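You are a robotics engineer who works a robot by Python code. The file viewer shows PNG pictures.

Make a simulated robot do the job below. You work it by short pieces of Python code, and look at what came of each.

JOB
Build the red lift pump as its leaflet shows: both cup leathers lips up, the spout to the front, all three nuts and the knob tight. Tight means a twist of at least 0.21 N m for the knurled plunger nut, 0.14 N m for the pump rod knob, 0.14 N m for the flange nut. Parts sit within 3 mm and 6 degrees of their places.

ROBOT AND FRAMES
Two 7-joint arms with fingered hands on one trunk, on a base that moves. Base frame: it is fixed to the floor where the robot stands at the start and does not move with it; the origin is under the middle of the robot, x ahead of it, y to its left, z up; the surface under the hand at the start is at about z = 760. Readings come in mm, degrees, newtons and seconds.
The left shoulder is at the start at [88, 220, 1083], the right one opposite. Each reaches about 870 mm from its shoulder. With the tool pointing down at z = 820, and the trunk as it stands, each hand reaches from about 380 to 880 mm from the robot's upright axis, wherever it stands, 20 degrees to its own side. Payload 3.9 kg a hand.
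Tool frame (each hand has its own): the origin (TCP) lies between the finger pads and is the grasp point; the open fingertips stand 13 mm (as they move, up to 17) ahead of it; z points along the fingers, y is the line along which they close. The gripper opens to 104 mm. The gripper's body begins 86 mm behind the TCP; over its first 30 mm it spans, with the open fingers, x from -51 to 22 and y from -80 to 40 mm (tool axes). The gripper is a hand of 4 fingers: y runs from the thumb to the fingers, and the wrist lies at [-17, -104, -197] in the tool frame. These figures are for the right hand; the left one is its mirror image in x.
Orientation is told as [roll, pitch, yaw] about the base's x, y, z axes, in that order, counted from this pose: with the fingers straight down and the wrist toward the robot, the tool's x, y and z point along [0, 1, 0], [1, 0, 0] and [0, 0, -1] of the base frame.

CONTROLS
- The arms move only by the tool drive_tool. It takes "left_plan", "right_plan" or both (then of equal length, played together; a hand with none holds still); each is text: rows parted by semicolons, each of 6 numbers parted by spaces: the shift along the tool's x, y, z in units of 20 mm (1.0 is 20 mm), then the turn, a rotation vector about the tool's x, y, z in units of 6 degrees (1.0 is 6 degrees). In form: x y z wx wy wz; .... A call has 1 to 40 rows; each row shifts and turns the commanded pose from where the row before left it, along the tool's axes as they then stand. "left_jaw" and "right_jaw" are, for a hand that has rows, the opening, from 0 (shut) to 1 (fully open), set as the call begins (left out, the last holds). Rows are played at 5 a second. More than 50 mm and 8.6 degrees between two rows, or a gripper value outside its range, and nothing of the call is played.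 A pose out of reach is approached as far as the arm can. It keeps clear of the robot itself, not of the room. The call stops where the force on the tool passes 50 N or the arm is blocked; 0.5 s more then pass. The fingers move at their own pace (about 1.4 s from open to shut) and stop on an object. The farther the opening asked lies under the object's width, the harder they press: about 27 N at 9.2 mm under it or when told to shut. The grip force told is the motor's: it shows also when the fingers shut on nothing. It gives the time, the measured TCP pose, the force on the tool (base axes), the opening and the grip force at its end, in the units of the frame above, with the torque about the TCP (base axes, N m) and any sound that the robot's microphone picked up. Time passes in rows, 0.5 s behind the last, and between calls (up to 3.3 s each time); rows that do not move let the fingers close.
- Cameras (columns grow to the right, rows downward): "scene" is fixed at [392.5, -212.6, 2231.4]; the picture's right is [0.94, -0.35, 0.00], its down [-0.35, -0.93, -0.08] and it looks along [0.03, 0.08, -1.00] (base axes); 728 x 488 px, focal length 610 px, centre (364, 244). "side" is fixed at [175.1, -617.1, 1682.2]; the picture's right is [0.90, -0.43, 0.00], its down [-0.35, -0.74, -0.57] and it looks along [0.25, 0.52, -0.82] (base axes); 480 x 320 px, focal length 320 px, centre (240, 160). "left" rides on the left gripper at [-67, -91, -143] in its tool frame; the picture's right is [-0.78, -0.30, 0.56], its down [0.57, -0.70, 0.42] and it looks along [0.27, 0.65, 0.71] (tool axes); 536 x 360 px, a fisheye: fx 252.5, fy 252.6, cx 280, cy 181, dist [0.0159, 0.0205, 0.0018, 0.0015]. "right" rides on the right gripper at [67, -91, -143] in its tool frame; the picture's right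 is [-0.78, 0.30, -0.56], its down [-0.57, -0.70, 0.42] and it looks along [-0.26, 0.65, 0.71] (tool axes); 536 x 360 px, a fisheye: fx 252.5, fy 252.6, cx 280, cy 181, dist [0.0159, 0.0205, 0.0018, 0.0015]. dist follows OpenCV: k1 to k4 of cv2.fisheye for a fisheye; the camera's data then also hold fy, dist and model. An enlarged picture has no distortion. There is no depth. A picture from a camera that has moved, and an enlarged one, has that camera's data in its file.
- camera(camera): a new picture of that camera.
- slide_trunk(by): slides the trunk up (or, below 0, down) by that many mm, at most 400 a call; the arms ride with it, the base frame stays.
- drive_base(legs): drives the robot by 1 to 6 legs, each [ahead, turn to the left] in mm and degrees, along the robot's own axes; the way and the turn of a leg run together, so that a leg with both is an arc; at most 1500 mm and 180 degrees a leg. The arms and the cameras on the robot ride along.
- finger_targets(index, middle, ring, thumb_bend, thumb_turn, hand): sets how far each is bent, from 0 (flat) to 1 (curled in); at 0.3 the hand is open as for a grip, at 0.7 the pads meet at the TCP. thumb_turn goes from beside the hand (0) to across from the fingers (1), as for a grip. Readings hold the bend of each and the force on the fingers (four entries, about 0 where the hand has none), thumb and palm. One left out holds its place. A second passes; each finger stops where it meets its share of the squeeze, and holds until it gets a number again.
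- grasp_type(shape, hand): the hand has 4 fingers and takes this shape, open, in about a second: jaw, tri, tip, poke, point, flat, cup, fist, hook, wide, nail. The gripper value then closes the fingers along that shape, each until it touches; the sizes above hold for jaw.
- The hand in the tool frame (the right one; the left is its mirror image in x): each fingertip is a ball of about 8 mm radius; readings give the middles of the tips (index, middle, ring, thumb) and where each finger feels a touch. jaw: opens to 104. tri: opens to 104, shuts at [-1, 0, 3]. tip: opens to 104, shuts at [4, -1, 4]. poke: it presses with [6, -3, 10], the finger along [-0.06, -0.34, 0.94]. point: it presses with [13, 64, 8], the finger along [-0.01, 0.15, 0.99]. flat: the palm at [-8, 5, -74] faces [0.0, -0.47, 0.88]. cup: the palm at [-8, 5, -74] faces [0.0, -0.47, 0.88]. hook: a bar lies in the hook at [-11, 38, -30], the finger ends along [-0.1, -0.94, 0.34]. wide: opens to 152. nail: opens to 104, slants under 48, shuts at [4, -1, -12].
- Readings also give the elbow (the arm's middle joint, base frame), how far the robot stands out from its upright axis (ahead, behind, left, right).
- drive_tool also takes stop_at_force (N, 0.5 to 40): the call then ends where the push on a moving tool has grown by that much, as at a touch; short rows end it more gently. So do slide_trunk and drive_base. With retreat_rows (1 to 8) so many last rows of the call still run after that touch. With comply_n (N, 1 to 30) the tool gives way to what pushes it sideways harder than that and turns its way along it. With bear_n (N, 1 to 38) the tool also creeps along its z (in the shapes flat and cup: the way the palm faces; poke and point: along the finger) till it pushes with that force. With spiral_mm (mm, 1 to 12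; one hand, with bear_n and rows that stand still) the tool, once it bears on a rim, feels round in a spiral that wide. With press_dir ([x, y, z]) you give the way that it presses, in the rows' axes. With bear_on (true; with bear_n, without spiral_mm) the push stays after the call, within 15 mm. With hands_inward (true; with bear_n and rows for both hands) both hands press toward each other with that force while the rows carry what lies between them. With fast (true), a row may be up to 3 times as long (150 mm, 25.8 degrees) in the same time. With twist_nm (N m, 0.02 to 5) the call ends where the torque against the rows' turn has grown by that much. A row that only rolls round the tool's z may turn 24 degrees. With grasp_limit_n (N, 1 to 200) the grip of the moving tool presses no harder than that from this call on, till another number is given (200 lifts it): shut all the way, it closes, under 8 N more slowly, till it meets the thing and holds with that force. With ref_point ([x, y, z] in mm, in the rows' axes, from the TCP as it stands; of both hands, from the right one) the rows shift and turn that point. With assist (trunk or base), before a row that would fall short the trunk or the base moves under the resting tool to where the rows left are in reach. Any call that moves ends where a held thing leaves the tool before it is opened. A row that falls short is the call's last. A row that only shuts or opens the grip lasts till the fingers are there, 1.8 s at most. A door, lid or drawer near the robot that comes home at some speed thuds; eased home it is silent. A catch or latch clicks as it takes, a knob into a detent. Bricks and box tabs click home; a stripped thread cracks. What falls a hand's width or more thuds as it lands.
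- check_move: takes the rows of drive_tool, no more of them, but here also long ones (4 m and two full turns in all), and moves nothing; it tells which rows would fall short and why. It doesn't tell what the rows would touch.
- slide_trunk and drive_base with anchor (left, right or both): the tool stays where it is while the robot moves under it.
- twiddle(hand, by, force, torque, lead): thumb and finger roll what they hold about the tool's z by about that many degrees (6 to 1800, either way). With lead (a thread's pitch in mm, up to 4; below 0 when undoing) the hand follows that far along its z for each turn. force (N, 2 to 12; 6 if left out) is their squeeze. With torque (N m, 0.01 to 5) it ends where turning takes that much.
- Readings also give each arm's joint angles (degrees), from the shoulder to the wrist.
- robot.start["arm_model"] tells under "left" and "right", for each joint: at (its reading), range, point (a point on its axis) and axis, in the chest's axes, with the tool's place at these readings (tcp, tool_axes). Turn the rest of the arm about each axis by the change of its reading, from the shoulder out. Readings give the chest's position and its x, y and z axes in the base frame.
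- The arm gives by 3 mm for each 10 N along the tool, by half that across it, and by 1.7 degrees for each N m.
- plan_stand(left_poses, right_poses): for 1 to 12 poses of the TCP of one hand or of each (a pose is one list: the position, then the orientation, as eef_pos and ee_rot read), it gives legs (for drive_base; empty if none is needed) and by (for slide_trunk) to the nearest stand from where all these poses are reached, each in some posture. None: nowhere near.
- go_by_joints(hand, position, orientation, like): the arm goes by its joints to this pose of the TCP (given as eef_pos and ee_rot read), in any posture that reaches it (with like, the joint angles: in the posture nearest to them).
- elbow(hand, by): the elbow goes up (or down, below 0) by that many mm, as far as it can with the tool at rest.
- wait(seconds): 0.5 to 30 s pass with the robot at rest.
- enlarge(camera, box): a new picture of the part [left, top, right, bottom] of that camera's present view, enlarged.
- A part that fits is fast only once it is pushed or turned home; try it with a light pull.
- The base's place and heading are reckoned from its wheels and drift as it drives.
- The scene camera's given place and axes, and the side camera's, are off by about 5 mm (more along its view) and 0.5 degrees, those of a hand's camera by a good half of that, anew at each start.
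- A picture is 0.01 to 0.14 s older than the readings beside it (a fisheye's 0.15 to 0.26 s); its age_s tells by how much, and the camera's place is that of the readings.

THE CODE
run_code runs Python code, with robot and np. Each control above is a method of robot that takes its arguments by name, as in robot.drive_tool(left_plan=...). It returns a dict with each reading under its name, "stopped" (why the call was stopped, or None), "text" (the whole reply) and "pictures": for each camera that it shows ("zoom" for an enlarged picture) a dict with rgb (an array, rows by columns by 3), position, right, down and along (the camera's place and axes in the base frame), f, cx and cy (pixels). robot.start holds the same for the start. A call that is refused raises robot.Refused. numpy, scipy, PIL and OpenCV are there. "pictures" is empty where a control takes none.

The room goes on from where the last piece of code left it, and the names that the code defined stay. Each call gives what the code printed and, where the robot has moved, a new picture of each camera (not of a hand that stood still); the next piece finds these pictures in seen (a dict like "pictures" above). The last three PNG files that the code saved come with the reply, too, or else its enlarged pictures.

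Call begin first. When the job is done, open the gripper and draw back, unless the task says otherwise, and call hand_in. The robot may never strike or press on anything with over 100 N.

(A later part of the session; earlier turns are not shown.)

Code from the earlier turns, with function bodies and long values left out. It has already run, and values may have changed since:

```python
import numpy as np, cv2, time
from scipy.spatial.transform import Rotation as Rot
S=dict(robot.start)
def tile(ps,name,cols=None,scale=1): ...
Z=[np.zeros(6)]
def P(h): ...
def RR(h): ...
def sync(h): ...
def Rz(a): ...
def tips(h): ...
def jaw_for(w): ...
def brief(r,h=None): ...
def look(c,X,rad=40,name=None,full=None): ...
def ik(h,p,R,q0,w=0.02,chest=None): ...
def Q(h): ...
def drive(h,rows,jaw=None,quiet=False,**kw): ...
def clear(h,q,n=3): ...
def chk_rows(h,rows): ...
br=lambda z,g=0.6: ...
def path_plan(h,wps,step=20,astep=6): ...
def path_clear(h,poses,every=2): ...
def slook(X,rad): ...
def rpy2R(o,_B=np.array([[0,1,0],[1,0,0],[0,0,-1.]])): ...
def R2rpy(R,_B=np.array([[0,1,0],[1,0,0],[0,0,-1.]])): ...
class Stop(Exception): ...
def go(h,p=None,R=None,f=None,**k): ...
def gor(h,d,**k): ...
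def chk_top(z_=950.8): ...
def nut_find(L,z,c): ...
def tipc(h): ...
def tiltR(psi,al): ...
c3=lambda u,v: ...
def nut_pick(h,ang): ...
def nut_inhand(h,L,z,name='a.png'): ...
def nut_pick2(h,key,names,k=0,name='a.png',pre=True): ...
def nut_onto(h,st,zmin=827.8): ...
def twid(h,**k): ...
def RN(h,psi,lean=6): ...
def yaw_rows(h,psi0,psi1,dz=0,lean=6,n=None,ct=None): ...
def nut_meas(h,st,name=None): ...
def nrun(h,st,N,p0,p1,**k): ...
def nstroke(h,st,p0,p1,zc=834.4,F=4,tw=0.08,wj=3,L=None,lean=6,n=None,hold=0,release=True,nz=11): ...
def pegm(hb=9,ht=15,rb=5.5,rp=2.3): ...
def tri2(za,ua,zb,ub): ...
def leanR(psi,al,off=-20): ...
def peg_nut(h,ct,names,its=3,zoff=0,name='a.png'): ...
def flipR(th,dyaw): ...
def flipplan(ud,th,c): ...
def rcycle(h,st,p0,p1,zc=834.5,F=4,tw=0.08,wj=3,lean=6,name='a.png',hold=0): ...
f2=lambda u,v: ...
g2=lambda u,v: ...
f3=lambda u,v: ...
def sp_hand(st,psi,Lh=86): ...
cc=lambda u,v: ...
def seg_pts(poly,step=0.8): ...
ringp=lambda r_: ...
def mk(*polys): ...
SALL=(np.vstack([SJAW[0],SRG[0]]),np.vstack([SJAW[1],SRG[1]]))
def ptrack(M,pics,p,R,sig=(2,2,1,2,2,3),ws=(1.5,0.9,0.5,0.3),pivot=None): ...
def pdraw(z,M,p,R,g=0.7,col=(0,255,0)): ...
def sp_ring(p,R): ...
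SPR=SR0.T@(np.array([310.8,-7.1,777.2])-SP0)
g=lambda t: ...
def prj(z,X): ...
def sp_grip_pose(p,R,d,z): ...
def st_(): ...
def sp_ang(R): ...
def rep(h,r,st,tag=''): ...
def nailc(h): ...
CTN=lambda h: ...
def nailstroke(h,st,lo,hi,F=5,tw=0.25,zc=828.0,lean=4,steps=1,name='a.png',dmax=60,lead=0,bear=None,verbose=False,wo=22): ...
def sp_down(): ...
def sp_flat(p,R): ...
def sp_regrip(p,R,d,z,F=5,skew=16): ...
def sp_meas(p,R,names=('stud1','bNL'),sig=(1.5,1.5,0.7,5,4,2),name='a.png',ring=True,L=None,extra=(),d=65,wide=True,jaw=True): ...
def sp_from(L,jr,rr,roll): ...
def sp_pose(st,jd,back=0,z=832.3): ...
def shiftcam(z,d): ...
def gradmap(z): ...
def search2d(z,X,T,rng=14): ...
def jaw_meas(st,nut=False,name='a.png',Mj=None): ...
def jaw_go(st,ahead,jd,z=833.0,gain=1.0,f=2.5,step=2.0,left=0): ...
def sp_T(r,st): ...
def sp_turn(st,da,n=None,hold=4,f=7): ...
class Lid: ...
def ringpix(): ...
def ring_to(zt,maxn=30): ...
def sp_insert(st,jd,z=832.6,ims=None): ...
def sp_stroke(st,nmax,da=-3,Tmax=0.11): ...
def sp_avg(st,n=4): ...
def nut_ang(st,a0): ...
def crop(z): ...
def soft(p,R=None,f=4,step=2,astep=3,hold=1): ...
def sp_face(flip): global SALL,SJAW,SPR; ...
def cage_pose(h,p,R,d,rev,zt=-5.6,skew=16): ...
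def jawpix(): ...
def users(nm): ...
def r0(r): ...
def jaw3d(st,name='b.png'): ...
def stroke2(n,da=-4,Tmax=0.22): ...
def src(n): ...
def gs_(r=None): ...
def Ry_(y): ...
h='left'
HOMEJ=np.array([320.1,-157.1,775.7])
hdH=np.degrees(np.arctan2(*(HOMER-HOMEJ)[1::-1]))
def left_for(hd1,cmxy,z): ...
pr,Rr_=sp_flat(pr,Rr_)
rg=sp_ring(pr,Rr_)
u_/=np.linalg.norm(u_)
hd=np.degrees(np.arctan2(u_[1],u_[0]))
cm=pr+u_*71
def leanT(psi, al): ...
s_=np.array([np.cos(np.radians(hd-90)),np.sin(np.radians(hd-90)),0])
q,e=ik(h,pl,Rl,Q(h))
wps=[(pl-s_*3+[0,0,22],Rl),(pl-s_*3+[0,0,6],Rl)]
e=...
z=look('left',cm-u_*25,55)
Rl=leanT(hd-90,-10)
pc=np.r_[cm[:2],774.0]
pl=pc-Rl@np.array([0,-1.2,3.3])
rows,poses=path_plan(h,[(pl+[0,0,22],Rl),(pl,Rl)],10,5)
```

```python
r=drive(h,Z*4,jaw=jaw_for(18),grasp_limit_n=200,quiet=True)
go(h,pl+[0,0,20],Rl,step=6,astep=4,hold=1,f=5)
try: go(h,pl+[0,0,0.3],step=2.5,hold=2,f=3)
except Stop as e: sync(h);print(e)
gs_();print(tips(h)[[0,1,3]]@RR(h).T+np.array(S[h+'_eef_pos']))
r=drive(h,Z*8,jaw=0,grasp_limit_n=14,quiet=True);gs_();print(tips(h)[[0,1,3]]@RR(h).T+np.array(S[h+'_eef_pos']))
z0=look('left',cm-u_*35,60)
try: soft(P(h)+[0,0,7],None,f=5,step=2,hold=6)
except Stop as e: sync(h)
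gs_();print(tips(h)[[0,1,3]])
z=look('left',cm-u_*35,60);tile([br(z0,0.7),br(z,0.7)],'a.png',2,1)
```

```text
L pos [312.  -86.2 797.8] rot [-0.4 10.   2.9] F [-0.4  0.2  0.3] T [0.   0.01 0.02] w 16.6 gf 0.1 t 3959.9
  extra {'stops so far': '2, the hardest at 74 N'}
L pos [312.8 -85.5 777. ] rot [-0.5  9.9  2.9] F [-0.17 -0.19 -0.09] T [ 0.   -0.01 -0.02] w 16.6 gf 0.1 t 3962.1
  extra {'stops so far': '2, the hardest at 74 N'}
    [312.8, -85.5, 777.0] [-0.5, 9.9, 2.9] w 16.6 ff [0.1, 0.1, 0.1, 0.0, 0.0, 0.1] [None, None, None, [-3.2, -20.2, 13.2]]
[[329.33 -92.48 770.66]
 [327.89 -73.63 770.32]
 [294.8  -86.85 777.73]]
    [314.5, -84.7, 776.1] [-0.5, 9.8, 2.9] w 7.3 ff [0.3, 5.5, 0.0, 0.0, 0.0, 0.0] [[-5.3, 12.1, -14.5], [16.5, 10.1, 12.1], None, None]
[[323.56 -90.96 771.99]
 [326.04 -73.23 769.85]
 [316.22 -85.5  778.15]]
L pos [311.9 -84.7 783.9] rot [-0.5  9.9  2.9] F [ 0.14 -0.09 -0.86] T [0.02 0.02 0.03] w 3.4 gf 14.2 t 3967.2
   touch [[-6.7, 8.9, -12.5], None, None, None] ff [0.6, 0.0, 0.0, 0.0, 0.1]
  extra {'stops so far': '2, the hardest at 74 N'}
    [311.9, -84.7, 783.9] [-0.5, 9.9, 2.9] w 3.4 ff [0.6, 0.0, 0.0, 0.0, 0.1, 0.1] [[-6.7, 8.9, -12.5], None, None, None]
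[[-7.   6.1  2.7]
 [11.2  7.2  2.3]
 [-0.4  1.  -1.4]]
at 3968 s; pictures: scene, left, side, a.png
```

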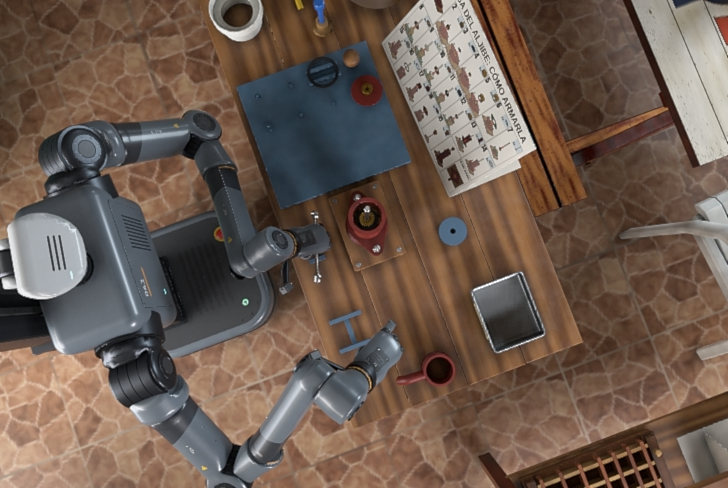

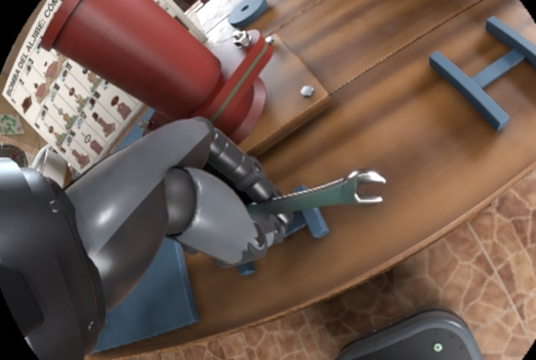

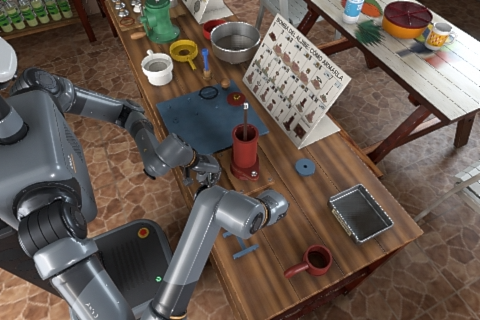

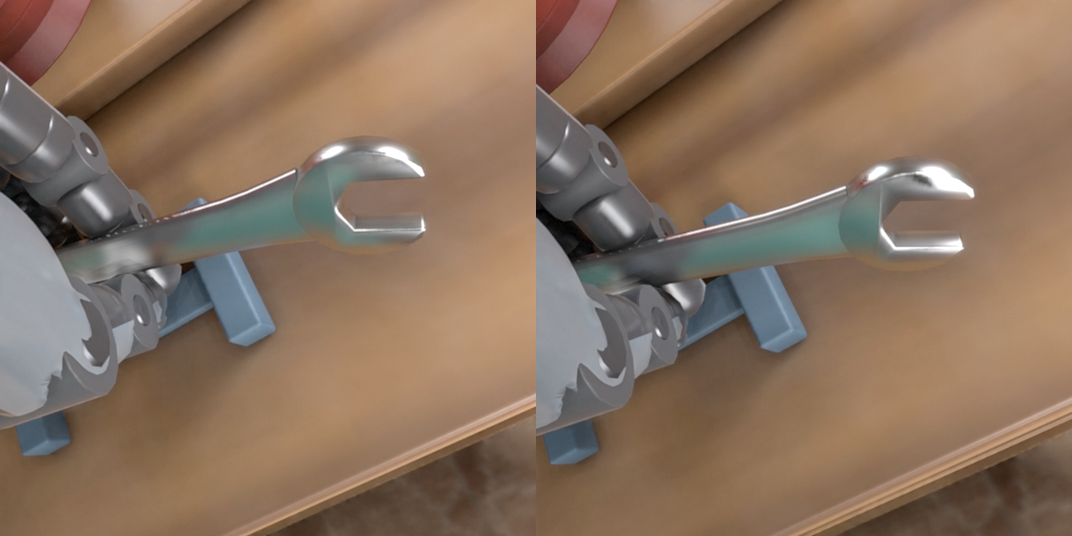

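```python
c_=np.array([316,-85,790.])
zs=slook(c_,100);zl=look('left',c_+[0,-30,0],75);zr=look('right',c_,100);zd=look('side',c_,110)
tile([br(zs,0.8),br(zl,0.7),br(zr,0.7),br(zd,0.8)],'a.png',2,0.95)
gs_()
```

```text
[311.9, -84.7, 783.9] [-0.5, 9.9, 2.9] w 3.8 ff [0.5, 0.0, 0.1, 0.0, 0.0, 0.0] [[-6.6, 8.8, -12.8], None, None, None]
at 3968 s; pictures: a.png
```

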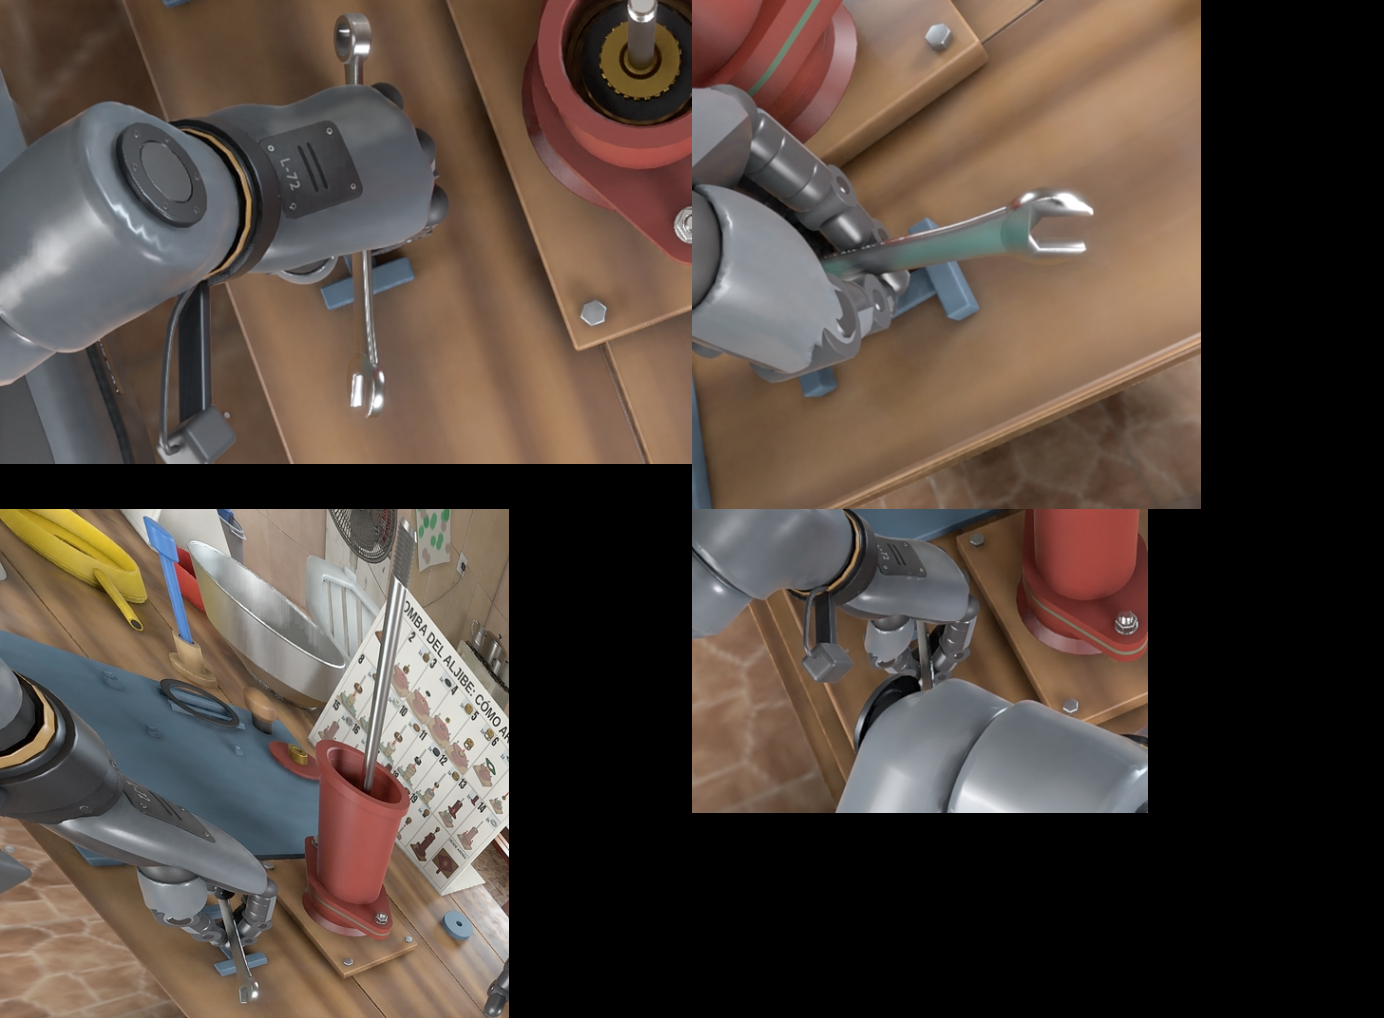

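```python
tp_=np.array([0,0,3.3])
def lean_to(al,c,psi=3.0,**k):
    R=leanT(psi,al);return soft(np.array(c,float)-R@tp_,R,f=4,step=2,astep=2.5,hold=2)
lean_to(22,(319,-85,781));gs_()
zs=slook(c_,100);zl=look('left',c_+[0,-30,0],75);zr=look('right',c_,60)
tile([br(zs,0.8),br(zl,0.7),br(zr,0.7)],'a.png',2,0.95)
```

```text
L pos [316.5 -85.1 782.9] rot [  0.2 -22.    2.9] F [ 0.24  0.18 -0.33] T [ 0.01  0.   -0.03] w 0.0 gf 6.4 t 3971.0
   touch [[-6.3, 3.0, -4.5], None, None, None] ff [1.5, 0.0, 0.2, 0.1, 0.2]
  extra {'stops so far': '2, the hardest at 74 N'}
    [316.5, -85.1, 782.9] [0.2, -22.0, 2.9] w 0.0 ff [1.5, 0.0, 0.2, 0.1, 0.2, 0.1] [[-6.3, 3.0, -4.5], None, None, None]
at 3972 s; pictures: scene, left, side, a.png
```

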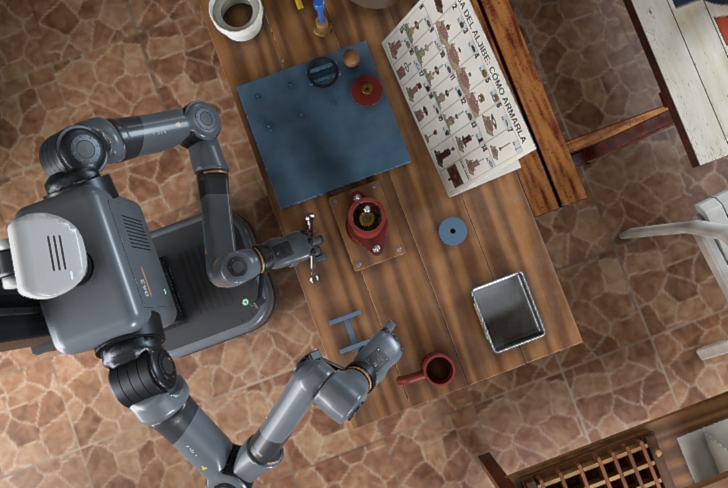

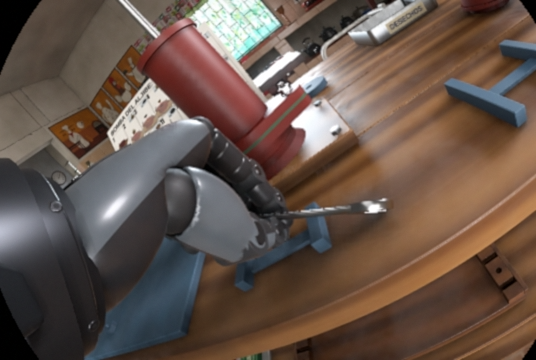

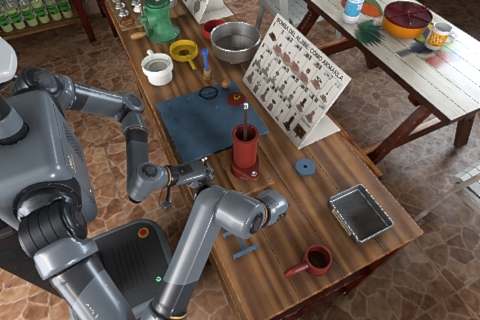

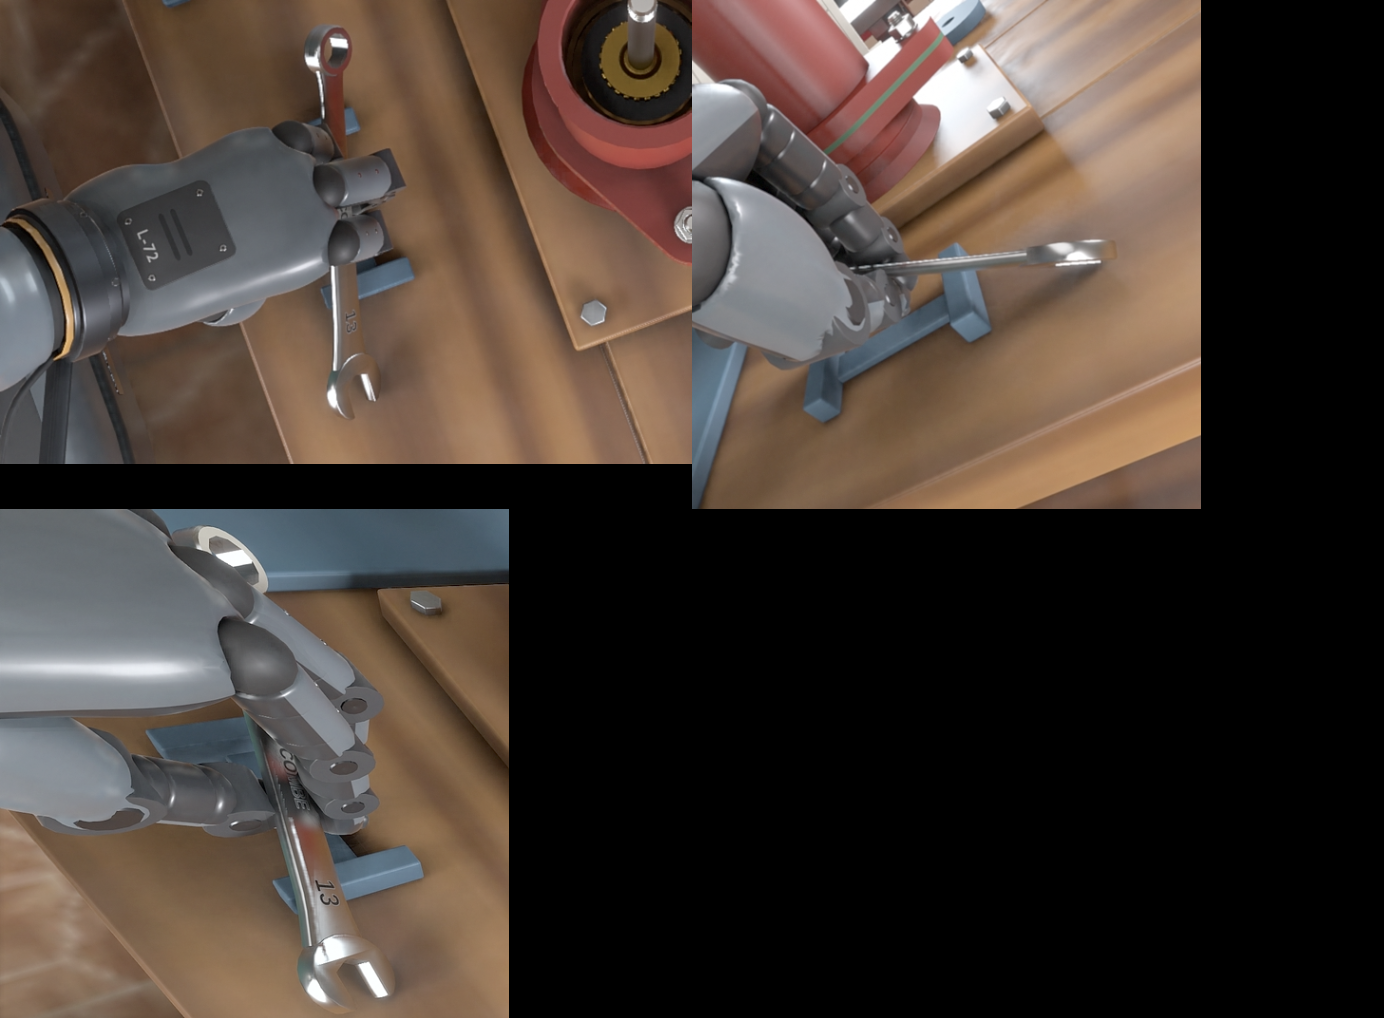

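```python
R_=leanT(19,22);p_=np.array([321,-84,781.])-R_@tp_
rows,poses=path_plan(h,[(p_,R_)],3,2.5);path_clear(h,poses,3);print(chk_rows(h,rows))
lean_to(22,(321,-84,781),psi=19);gs_()
zs=slook(c_,100);zl=look('left',c_+[0,-30,0],75);zr=look('right',c_,70)
tile([br(zs,0.8),br(zl,0.7),br(zr,0.7)],'a.png',2,0.95)
```

```text
0 [  44.   18.  -84.  114.  -14. -107.   96.] 0.0 [(60, 'palm', 'flange'), (76, 'palm', 'table')]
3 [  44.   14.  -83.  110.  -15. -112.   98.] 0.0 [(61, 'palm', 'flange'), (76, 'palm', 'table')]
6 [  33.    5.  -75.  103.  -28. -113.   90.] 0.0 [(61, 'palm', 'flange'), (76, 'palm', 'table')]
every row is in reach
left fingertips at the last pose, as now bent (base frame): [[326.0, -89.0, 783.0], [322.0, -71.0, 784.0], [284.0, -65.0, 842.0], [318.0, -84.0, 783.0]]
L pos [320.1 -83.7 784.4] rot [  0.3 -21.8  19.2] F [ 0.22  0.21 -0.51] T [-0.01  0.02  0.  ] w 0.0 gf 6.4 t 3973.5
   touch [[-5.9, 2.2, -4.0], None, None, None] ff [1.5, 0.1, 0.1, 0.1, 0.0]
  extra {'stops so far': '2, the hardest at 74 N'}
    [320.1, -83.7, 784.4] [0.3, -21.8, 19.2] w 0.0 ff [1.5, 0.1, 0.1, 0.1, 0.0, 0.1] [[-5.9, 2.2, -4.0], None, None, None]
at 3974 s; pictures: scene, left, side, a.png
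```

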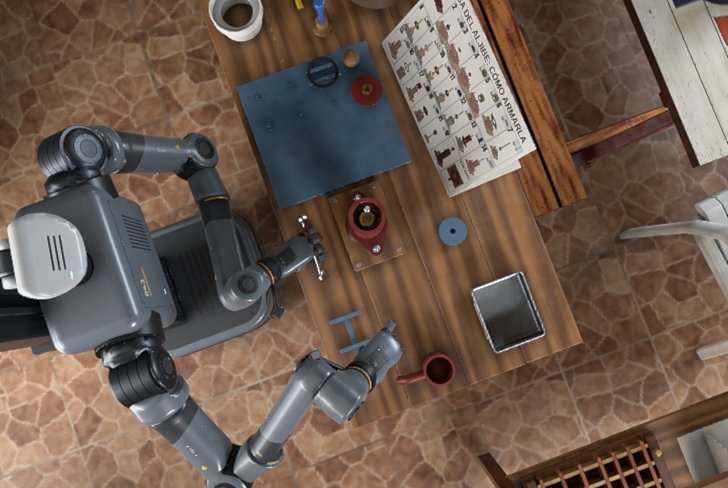

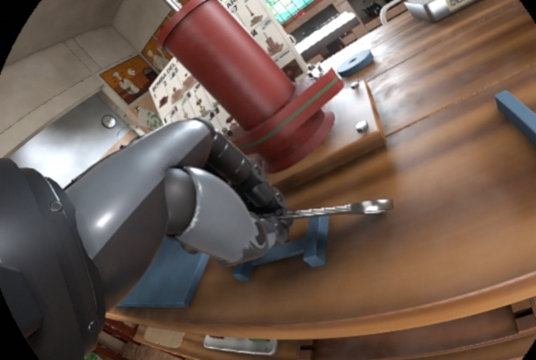

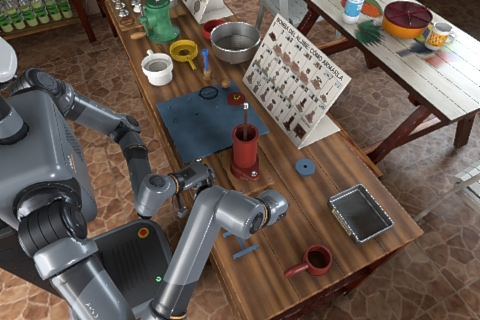

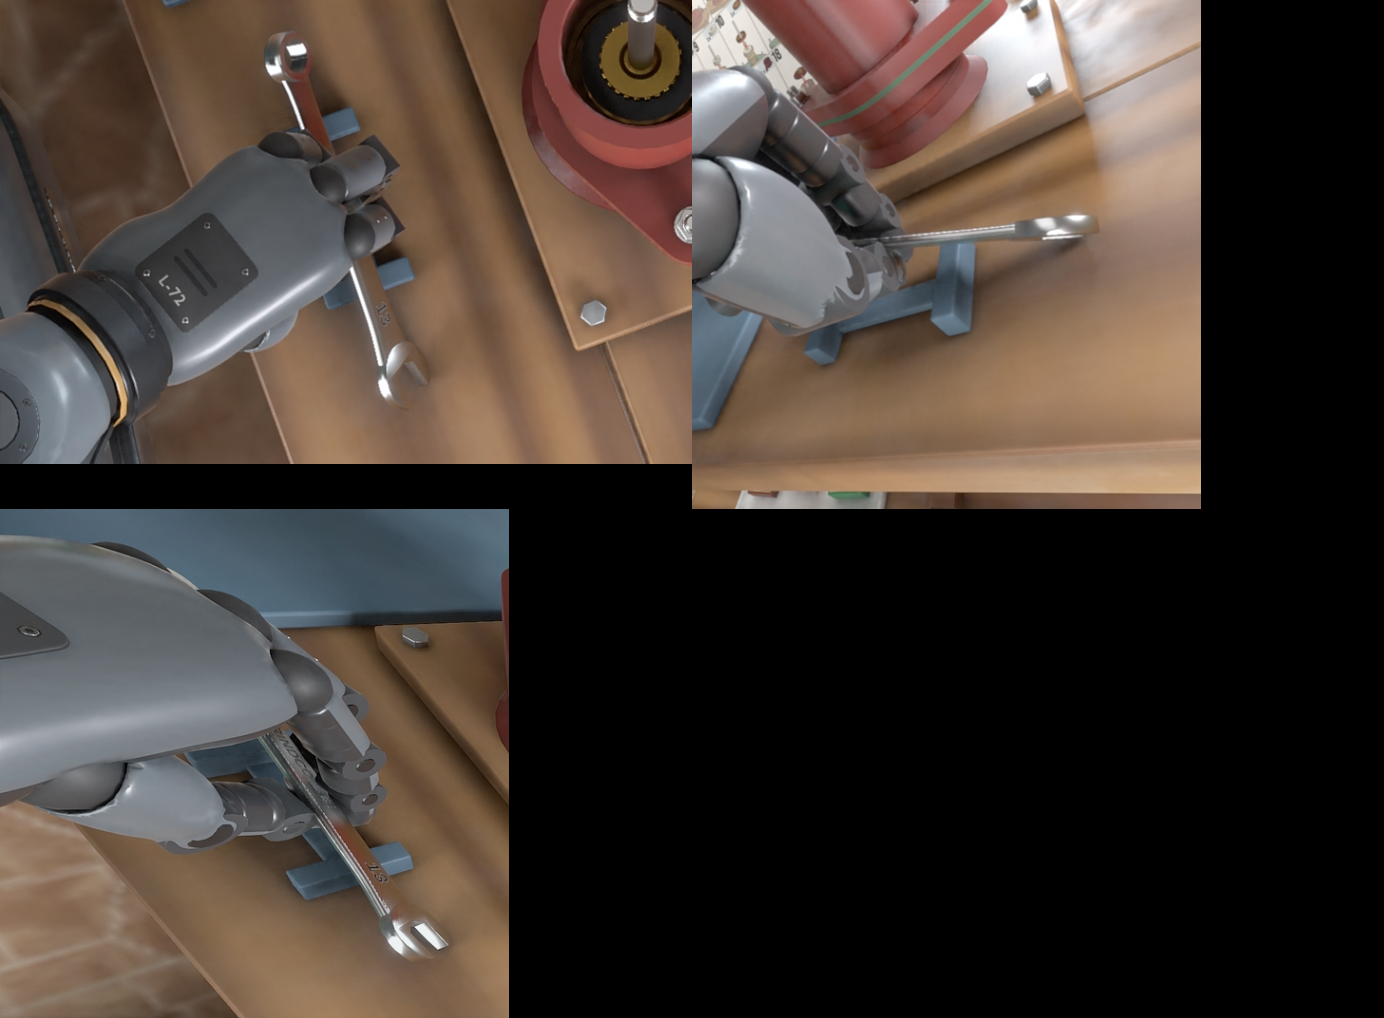

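```python
soft(P(h)+[0,0,-2.5],None,f=3,step=1.5,hold=1)
ims=[]
for w_ in (4.5,8,12):
    r=drive(h,Z*4,jaw=jaw_for(w_),grasp_limit_n=200,quiet=True);gs_()
    ims.append(br(look('right',c_-[0,0,10],70),0.7))
ims.append(br(slook(c_,100),0.8))
tile(ims,'a.png',2,0.9)
```

```text
L pos [318.1 -83.3 781.9] rot [  0.3 -21.8  19.1] F [ 0.4 -0.1 -0.6] T [0.   0.   0.04] w 0.0 gf 6.2 t 3974.8
   touch [[-5.6, 3.2, -4.2], None, None, None] ff [1.3, 0.1, 0.1, 0.0, 0.1]
  extra {'stops so far': '2, the hardest at 74 N'}
    [318.1, -83.3, 782.0] [0.3, -21.8, 19.1] w 2.4 ff [0.1, 0.1, 0.0, 0.0, 0.6, 0.0] [None, None, None, [-3.1, -2.6, -9.2]]
    [318.1, -83.3, 782.0] [0.3, -21.8, 19.1] w 6.2 ff [0.2, 0.2, 0.0, 0.1, 0.4, 0.0] [None, [12.0, 5.9, -2.8], None, [-2.4, -4.5, -8.8]]
    [318.1, -83.3, 782.2] [0.3, -21.8, 19.1] w 12.6 ff [0.0, 0.0, 0.0, 0.0, 0.0, 0.0] [None, [10.3, 6.2, -4.8], None, [-2.6, -3.4, -8.8]]
at 3981 s; pictures: scene, left, side, a.png
```

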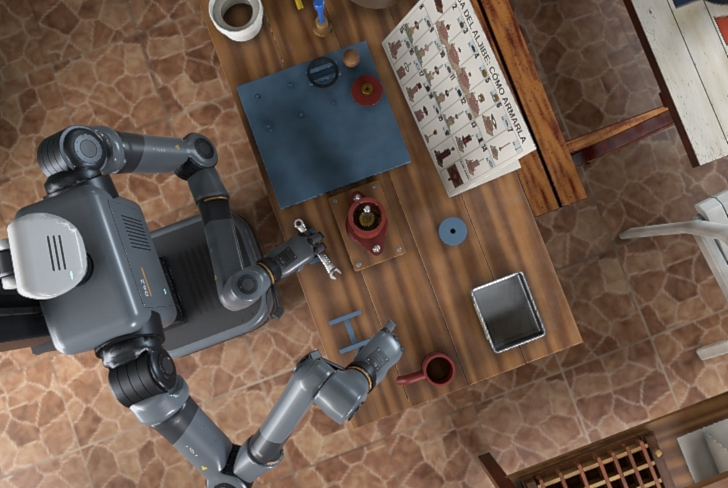

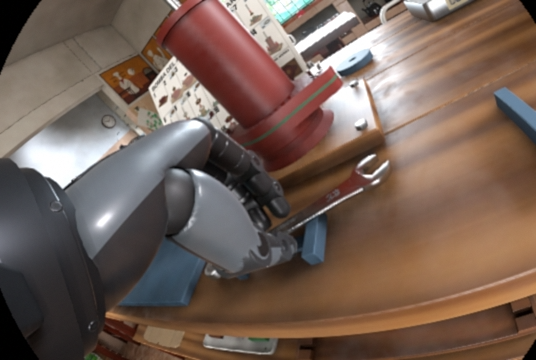

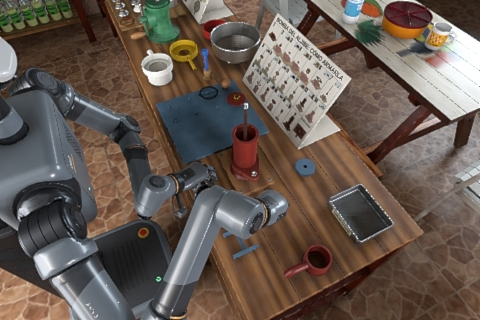

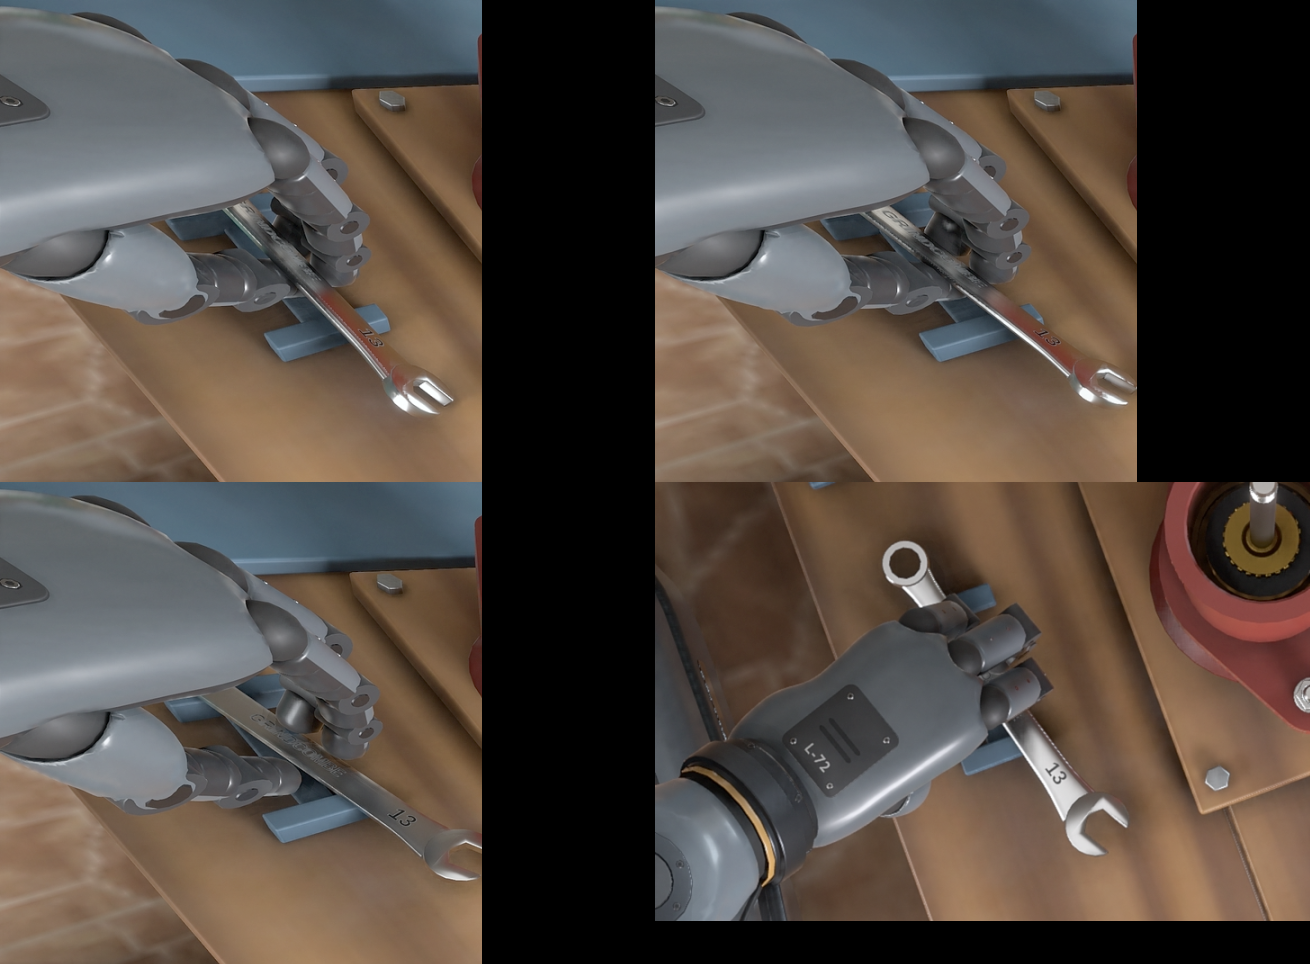

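```python
gor(h,(-2,-0.7,2),step=2,hold=0,f=4)
gor(h,(0,0,22),step=5,hold=0,f=4)
r=drive(h,Z*4,jaw=jaw_for(26),grasp_limit_n=200,quiet=True)
sp_face(False)
z=slook(np.array([325,-85,775.]),110)
print(SPR)
# rough guess from picture
pr,Rr_=sp_flat(np.array([345,-154,775.7]),Rz(-58));pr,Rr_=sp_flat(pr,Rr_)
tile([pdraw(z,SALL,pr,Rr_)],'a.png',1,1.2)
```

```text
L pos [316.7 -85.6 782.8] rot [  0.3 -21.8  19.1] F [ 0.7  0.3 -0.1] T [-0.01  0.04  0.03] w 12.7 gf 0.1 t 3981.5
  extra {'stops so far': '2, the hardest at 74 N'}
L pos [317.9 -84.7 807.1] rot [  0.3 -21.8  19.1] F [-0.3 -0.7 -0.4] T [ 0.01  0.01 -0.03] w 12.7 gf 0.1 t 3982.9
  extra {'stops so far': '2, the hardest at 74 N'}
[-146.01   35.95    1.7 ]
flat [ 345.32 -157.46  775.7 ] [  0.   -0.  -59.8] 219
flat [ 345.36 -157.46  775.7 ] [  0.   -0.  -59.8] 215
at 3985 s; pictures: scene, left, side, a.png
```

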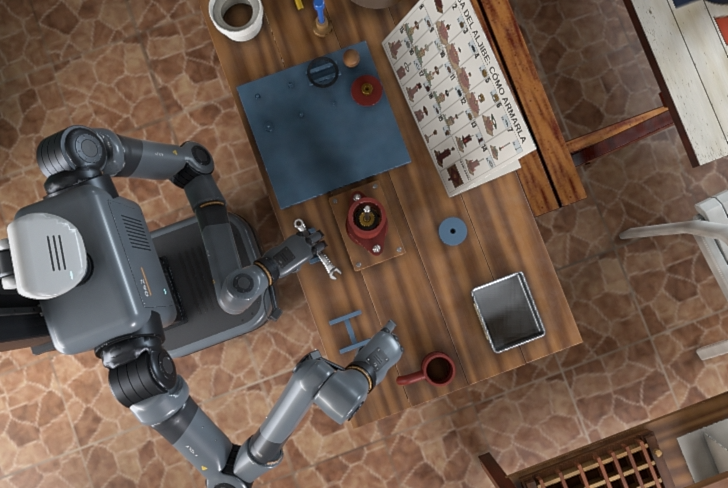

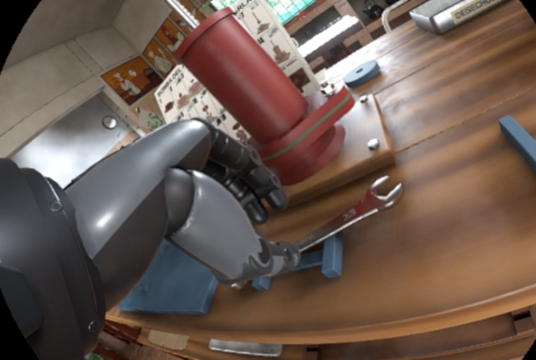

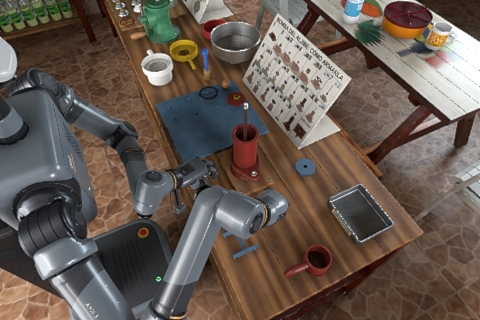

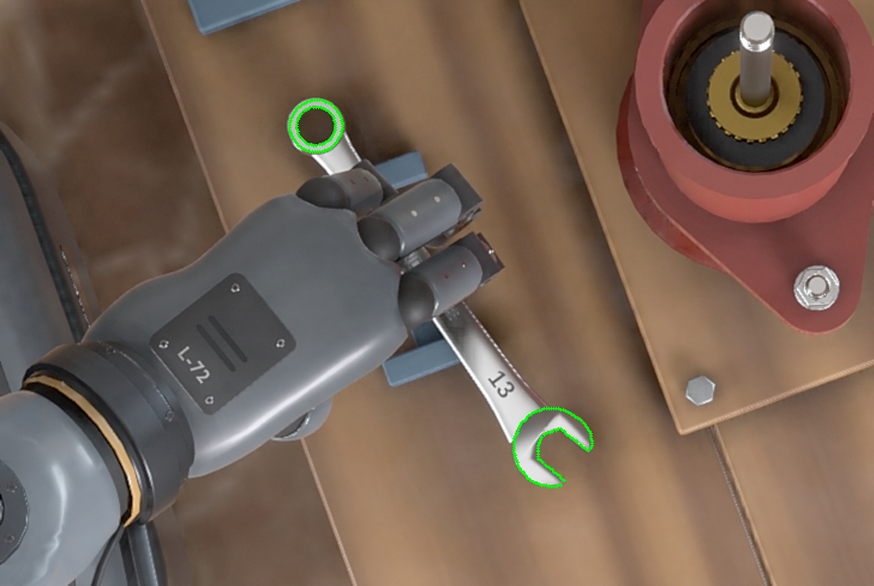

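```python
rg=sp_ring(pr,Rr_);u_=(rg-pr)*[1,1,0];u_/=np.linalg.norm(u_);hd=np.degrees(np.arctan2(u_[1],u_[0]));cm=pr+u_*76;print(rg,hd,cm)
Rt=leanT(hd-90,4);pg=np.r_[cm[:2],773.2]-Rt@np.array([0,-1.5,3.3])
D=Rz(hdH-hd);pH=np.r_[HOMEJ[:2],0]+D@(pg-np.r_[pr[:2],0]);RH=D@Rt;print(pg,pH)
rows,poses=path_plan(h,[(pg+[0,0,22],Rt),(pg,Rt),(pH,RH)],8,4);print(chk_rows(h,rows))
go(h,pg+[0,0,22],Rt,step=6,astep=4,hold=1,f=5)
go(h,pg,step=3,hold=2,f=3)
r=drive(h,Z*12,jaw=0,grasp_limit_n=4,quiet=True);gs_()
z=look('left',cm-u_*35,60);tile([br(z,0.7)],'a.png',1,1)
```

```text
[302.93 -13.19 777.39] 106.38571775521659 [323.92 -84.55 775.7 ]
[325.13 -84.19 776.6 ] [316.66 -81.17 776.6 ]
every row is in reach
left fingertips at the last pose, as now bent (base frame): [[339.0, -89.0, 773.0], [337.0, -69.0, 773.0], [304.0, -52.0, 829.0], [295.0, -83.0, 771.0]]
L pos [325.2 -85.3 798.6] rot [ 0.  -4.1 16.5] F [-0.3  0.1 -0.6] T [ 0.02 -0.01  0.01] w 25.6 gf 0.0 t 3986.2
  extra {'stops so far': '2, the hardest at 74 N'}
L pos [324.6 -83.8 775.6] rot [ 0.1 -4.4 16.6] F [ 0.58 -0.23  0.32] T [ 0.    0.   -0.01] w 25.6 gf 0.1 t 3988.4
  extra {'stops so far': '2, the hardest at 74 N'}
    [323.8, -85.0, 776.4] [-0.1, -4.3, 16.5] w 6.8 ff [1.8, 2.9, 0.1, 0.1, 6.8, 0.1] [[-9.2, 7.4, 2.4], [11.4, 4.2, 4.7], None, [0.2, -10.3, 5.4]]
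at 3992 s; pictures: scene, left, side, a.png
```

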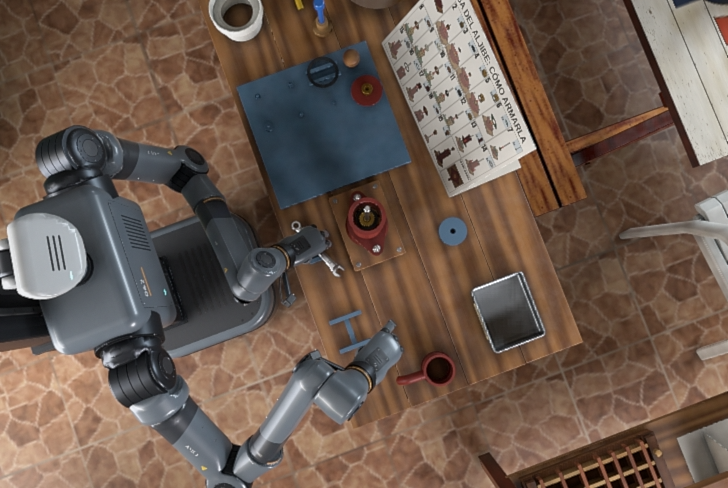

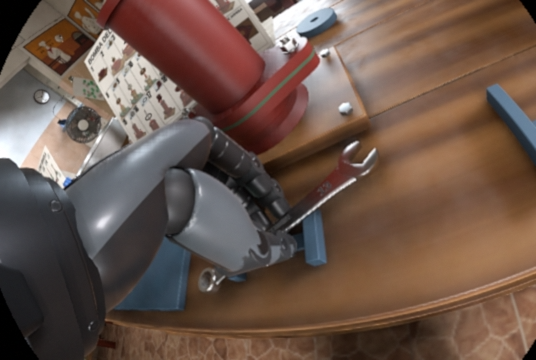

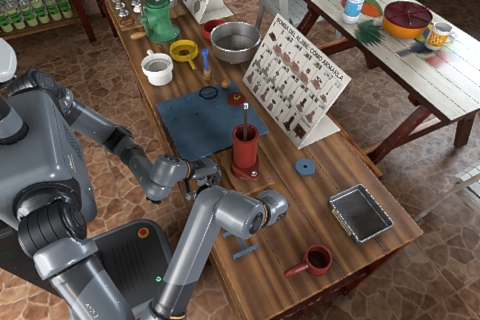

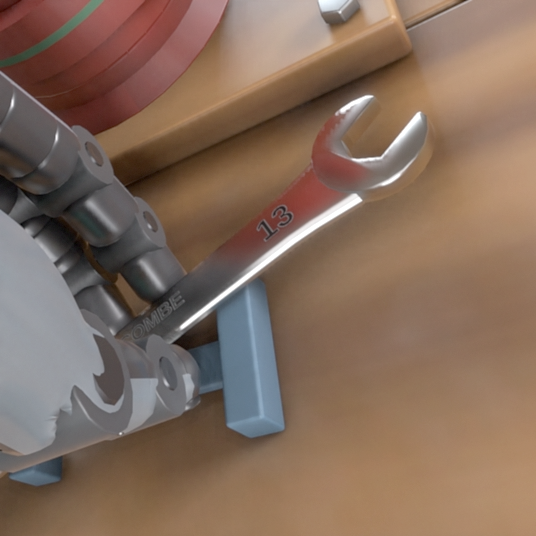

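```python
pr,Rr_=sp_flat(np.array([354,-154,775.7]),Rz(-53));pr,Rr_=sp_flat(pr,Rr_)
rg=sp_ring(pr,Rr_);hd=np.degrees(np.arctan2(*(rg-pr)[1::-1]));print(hd)
D=Rz(hdH-hd);pH=np.r_[HOMEJ[:2],0]+D@(P(h)-np.r_[pr[:2],0]);RH=D@RR(h);print(pH,R2rpy(RH))
if 100<hd<122:
    soft(P(h)+[0,0,3],None,f=4,step=1.5,hold=0)
    soft(pH+[0,0,3],RH,f=4,step=2,astep=2.5,hold=1)
    gs_()
z=slook(np.array([320,-85,775.]),110);tile([pdraw(z,SALL,HOMEJ,Rz(-72.6))],'a.png',1,1.2)
```

```text
flat [ 355.01 -153.68  775.7 ] [  0.   -0.  -52.8] 207
flat [ 355.01 -153.68  775.7 ] [  0.   -0.  -52.8] 210
113.41579478991677
[315.08 -81.57 776.33] [-0.02 -4.26 -3.36]
L pos [325.5 -83.3 777.4] rot [ 0.  -4.3 16.5] F [-1.7 -0.8 -2. ] T [ 0.01 -0.01  0.01] w 6.8 gf 3.9 t 3992.8
   touch [[-8.0, 6.2, 3.3], [10.7, 4.1, 4.0], None, [-0.2, -11.1, 6.7]] ff [1.4, 2.7, 0.1, 0.0, 5.8]
  extra {'stops so far': '2, the hardest at 74 N'}
L pos [314.9 -82.6 779.8] rot [-0.1 -4.1 -3.5] F [-0.3 -0.3 -0.5] T [0.   0.   0.01] w 6.9 gf 4.1 t 3994.9
   touch [[-9.2, 6.6, 2.2], [10.4, 3.5, 3.8], None, [1.5, -8.2, 2.8]] ff [1.7, 3.1, 0.0, 0.0, 4.8]
  extra {'stops so far': '2, the hardest at 74 N'}
    [314.9, -82.6, 779.8] [-0.1, -4.1, -3.5] w 6.9 ff [1.7, 3.1, 0.0, 0.0, 4.8, 0.1] [[-9.2, 6.6, 2.2], [10.4, 3.5, 3.8], None, [1.5, -8.2, 2.8]]
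at 3995 s; pictures: scene, left, side, a.png
```

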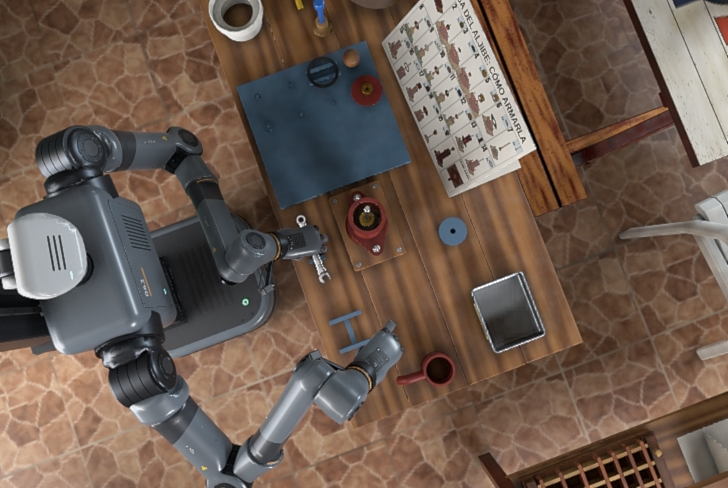

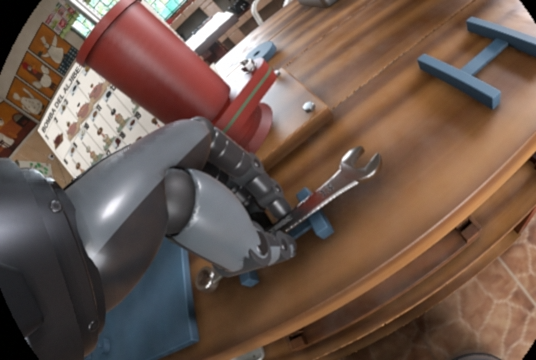

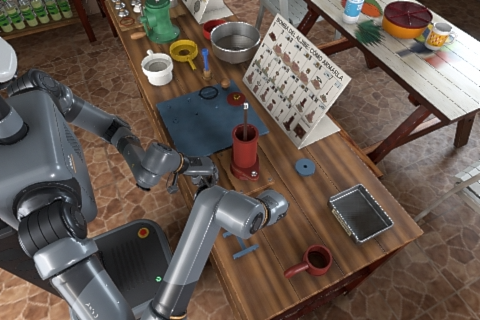

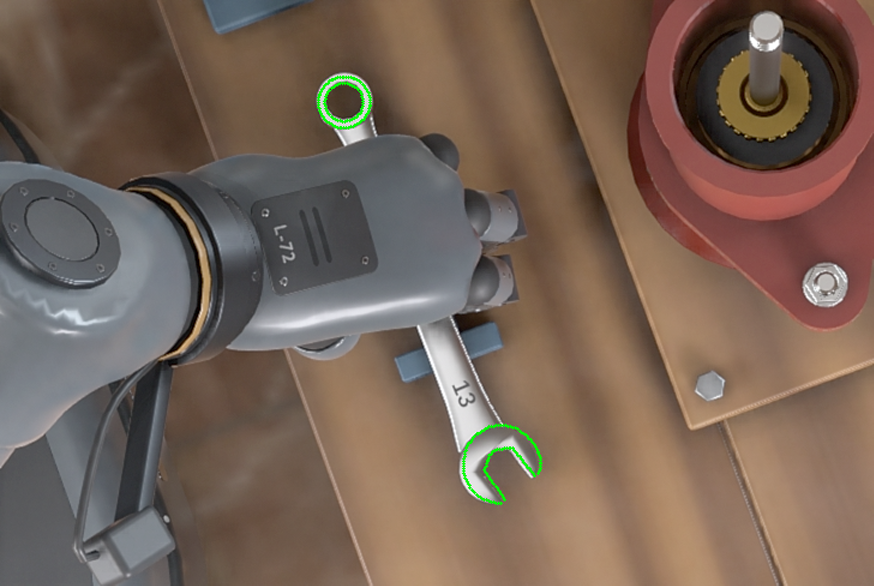

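```python
try: soft(P(h)+[0,0,-3.3],None,f=2.5,step=1.2,hold=1)
except Stop as e: sync(h)
r=drive(h,Z*4,jaw=jaw_for(13),grasp_limit_n=200,quiet=True);r=drive(h,Z*3,jaw=jaw_for(24),quiet=True)
gor(h,(0,0,25),step=5,hold=0,f=5)
wps=[((305,-75,850),rpy2R([0,0,-5])),((320,60,880),rpy2R([0,0,-15])),((370,200,920),rpy2R([0,0,-10]))]
rows,poses=path_plan(h,wps,20,6);path_clear(h,poses,4)
r=drive(h,rows+Z,quiet=True);brief(r,h)
pr,Rr_=sp_flat(HOMEJ,Rz(-72.6))
z=slook(np.array([390,-75,800.]),130);tile([pdraw(z,SALL,HOMEJ,Rz(-72.6))],'a.png',1,1.3)
chk_top()
```

```text
L pos [315.5 -81.7 775.4] rot [-0.1 -4.1 -3.4] F [-0.4 -0.4  0.5] T [ 0.04 -0.02  0.01] w 8.3 gf 4.0 t 3996.7
   touch [[-9.3, 7.2, 2.8], [9.7, 4.0, 4.1], None, [-0.1, -8.4, 3.2]] ff [1.9, 2.5, 0.0, 0.0, 4.4]
  extra {'stops so far': '2, the hardest at 74 N'}
L pos [315.7 -83.  801.4] rot [-0.1 -4.1 -3.4] F [-0.1  0.5  0. ] T [ 0.03 -0.02 -0.03] w 24.9 gf 0.1 t 4001.7
  extra {'stops so far': '2, the hardest at 74 N'}
0 [  30.    9.  -61.  119.   -7. -107.   64.] 0.0 [(54, 'palm', 'cyl'), (69, 'palm', 'flange')]
4 [  29.   11.  -52.  128.    0. -112.   55.] 0.0 [(60, 'palm', 'cyl'), (95, 'palm', 'rod')]
8 [  23.   20.  -40.  138.   10. -110.   43.] 0.0 [(95, 'palm', 'cyl'), (126, 'upper', 'table')]
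12 [  20.   24.  -25.  140.   18. -110.   34.] 0.0 [(138, 'upper', 'table'), (145, 'palm', 'cyl')]
16 [  20.   26.  -11.  138.   26. -111.   27.] 0.0 [(140, 'upper', 'table'), (150, 'fore', 'table')]
17 [  20.   27.   -8.  137.   28. -111.   25.] 0.0 [(139, 'upper', 'table'), (150, 'fore', 'table')]
L pos [370.5 202.1 920.6] rot [ -0.2  -0.1 -10. ] F [-0.5  0.6  0.6] T [0.01 0.02 0.02] w 25.0 gf 0.0 t 4005.6
  extra {'stops so far': '2, the hardest at 74 N'}
flat [ 319.98 -157.83  775.7 ] [  0.   -0.  -73.9] 211
top [455.07 -73.35 950.82] 138
rod [ 454.36  -73.57 1078.5 ] 14
at 4006 s; pictures: scene, left, side, a.png
```

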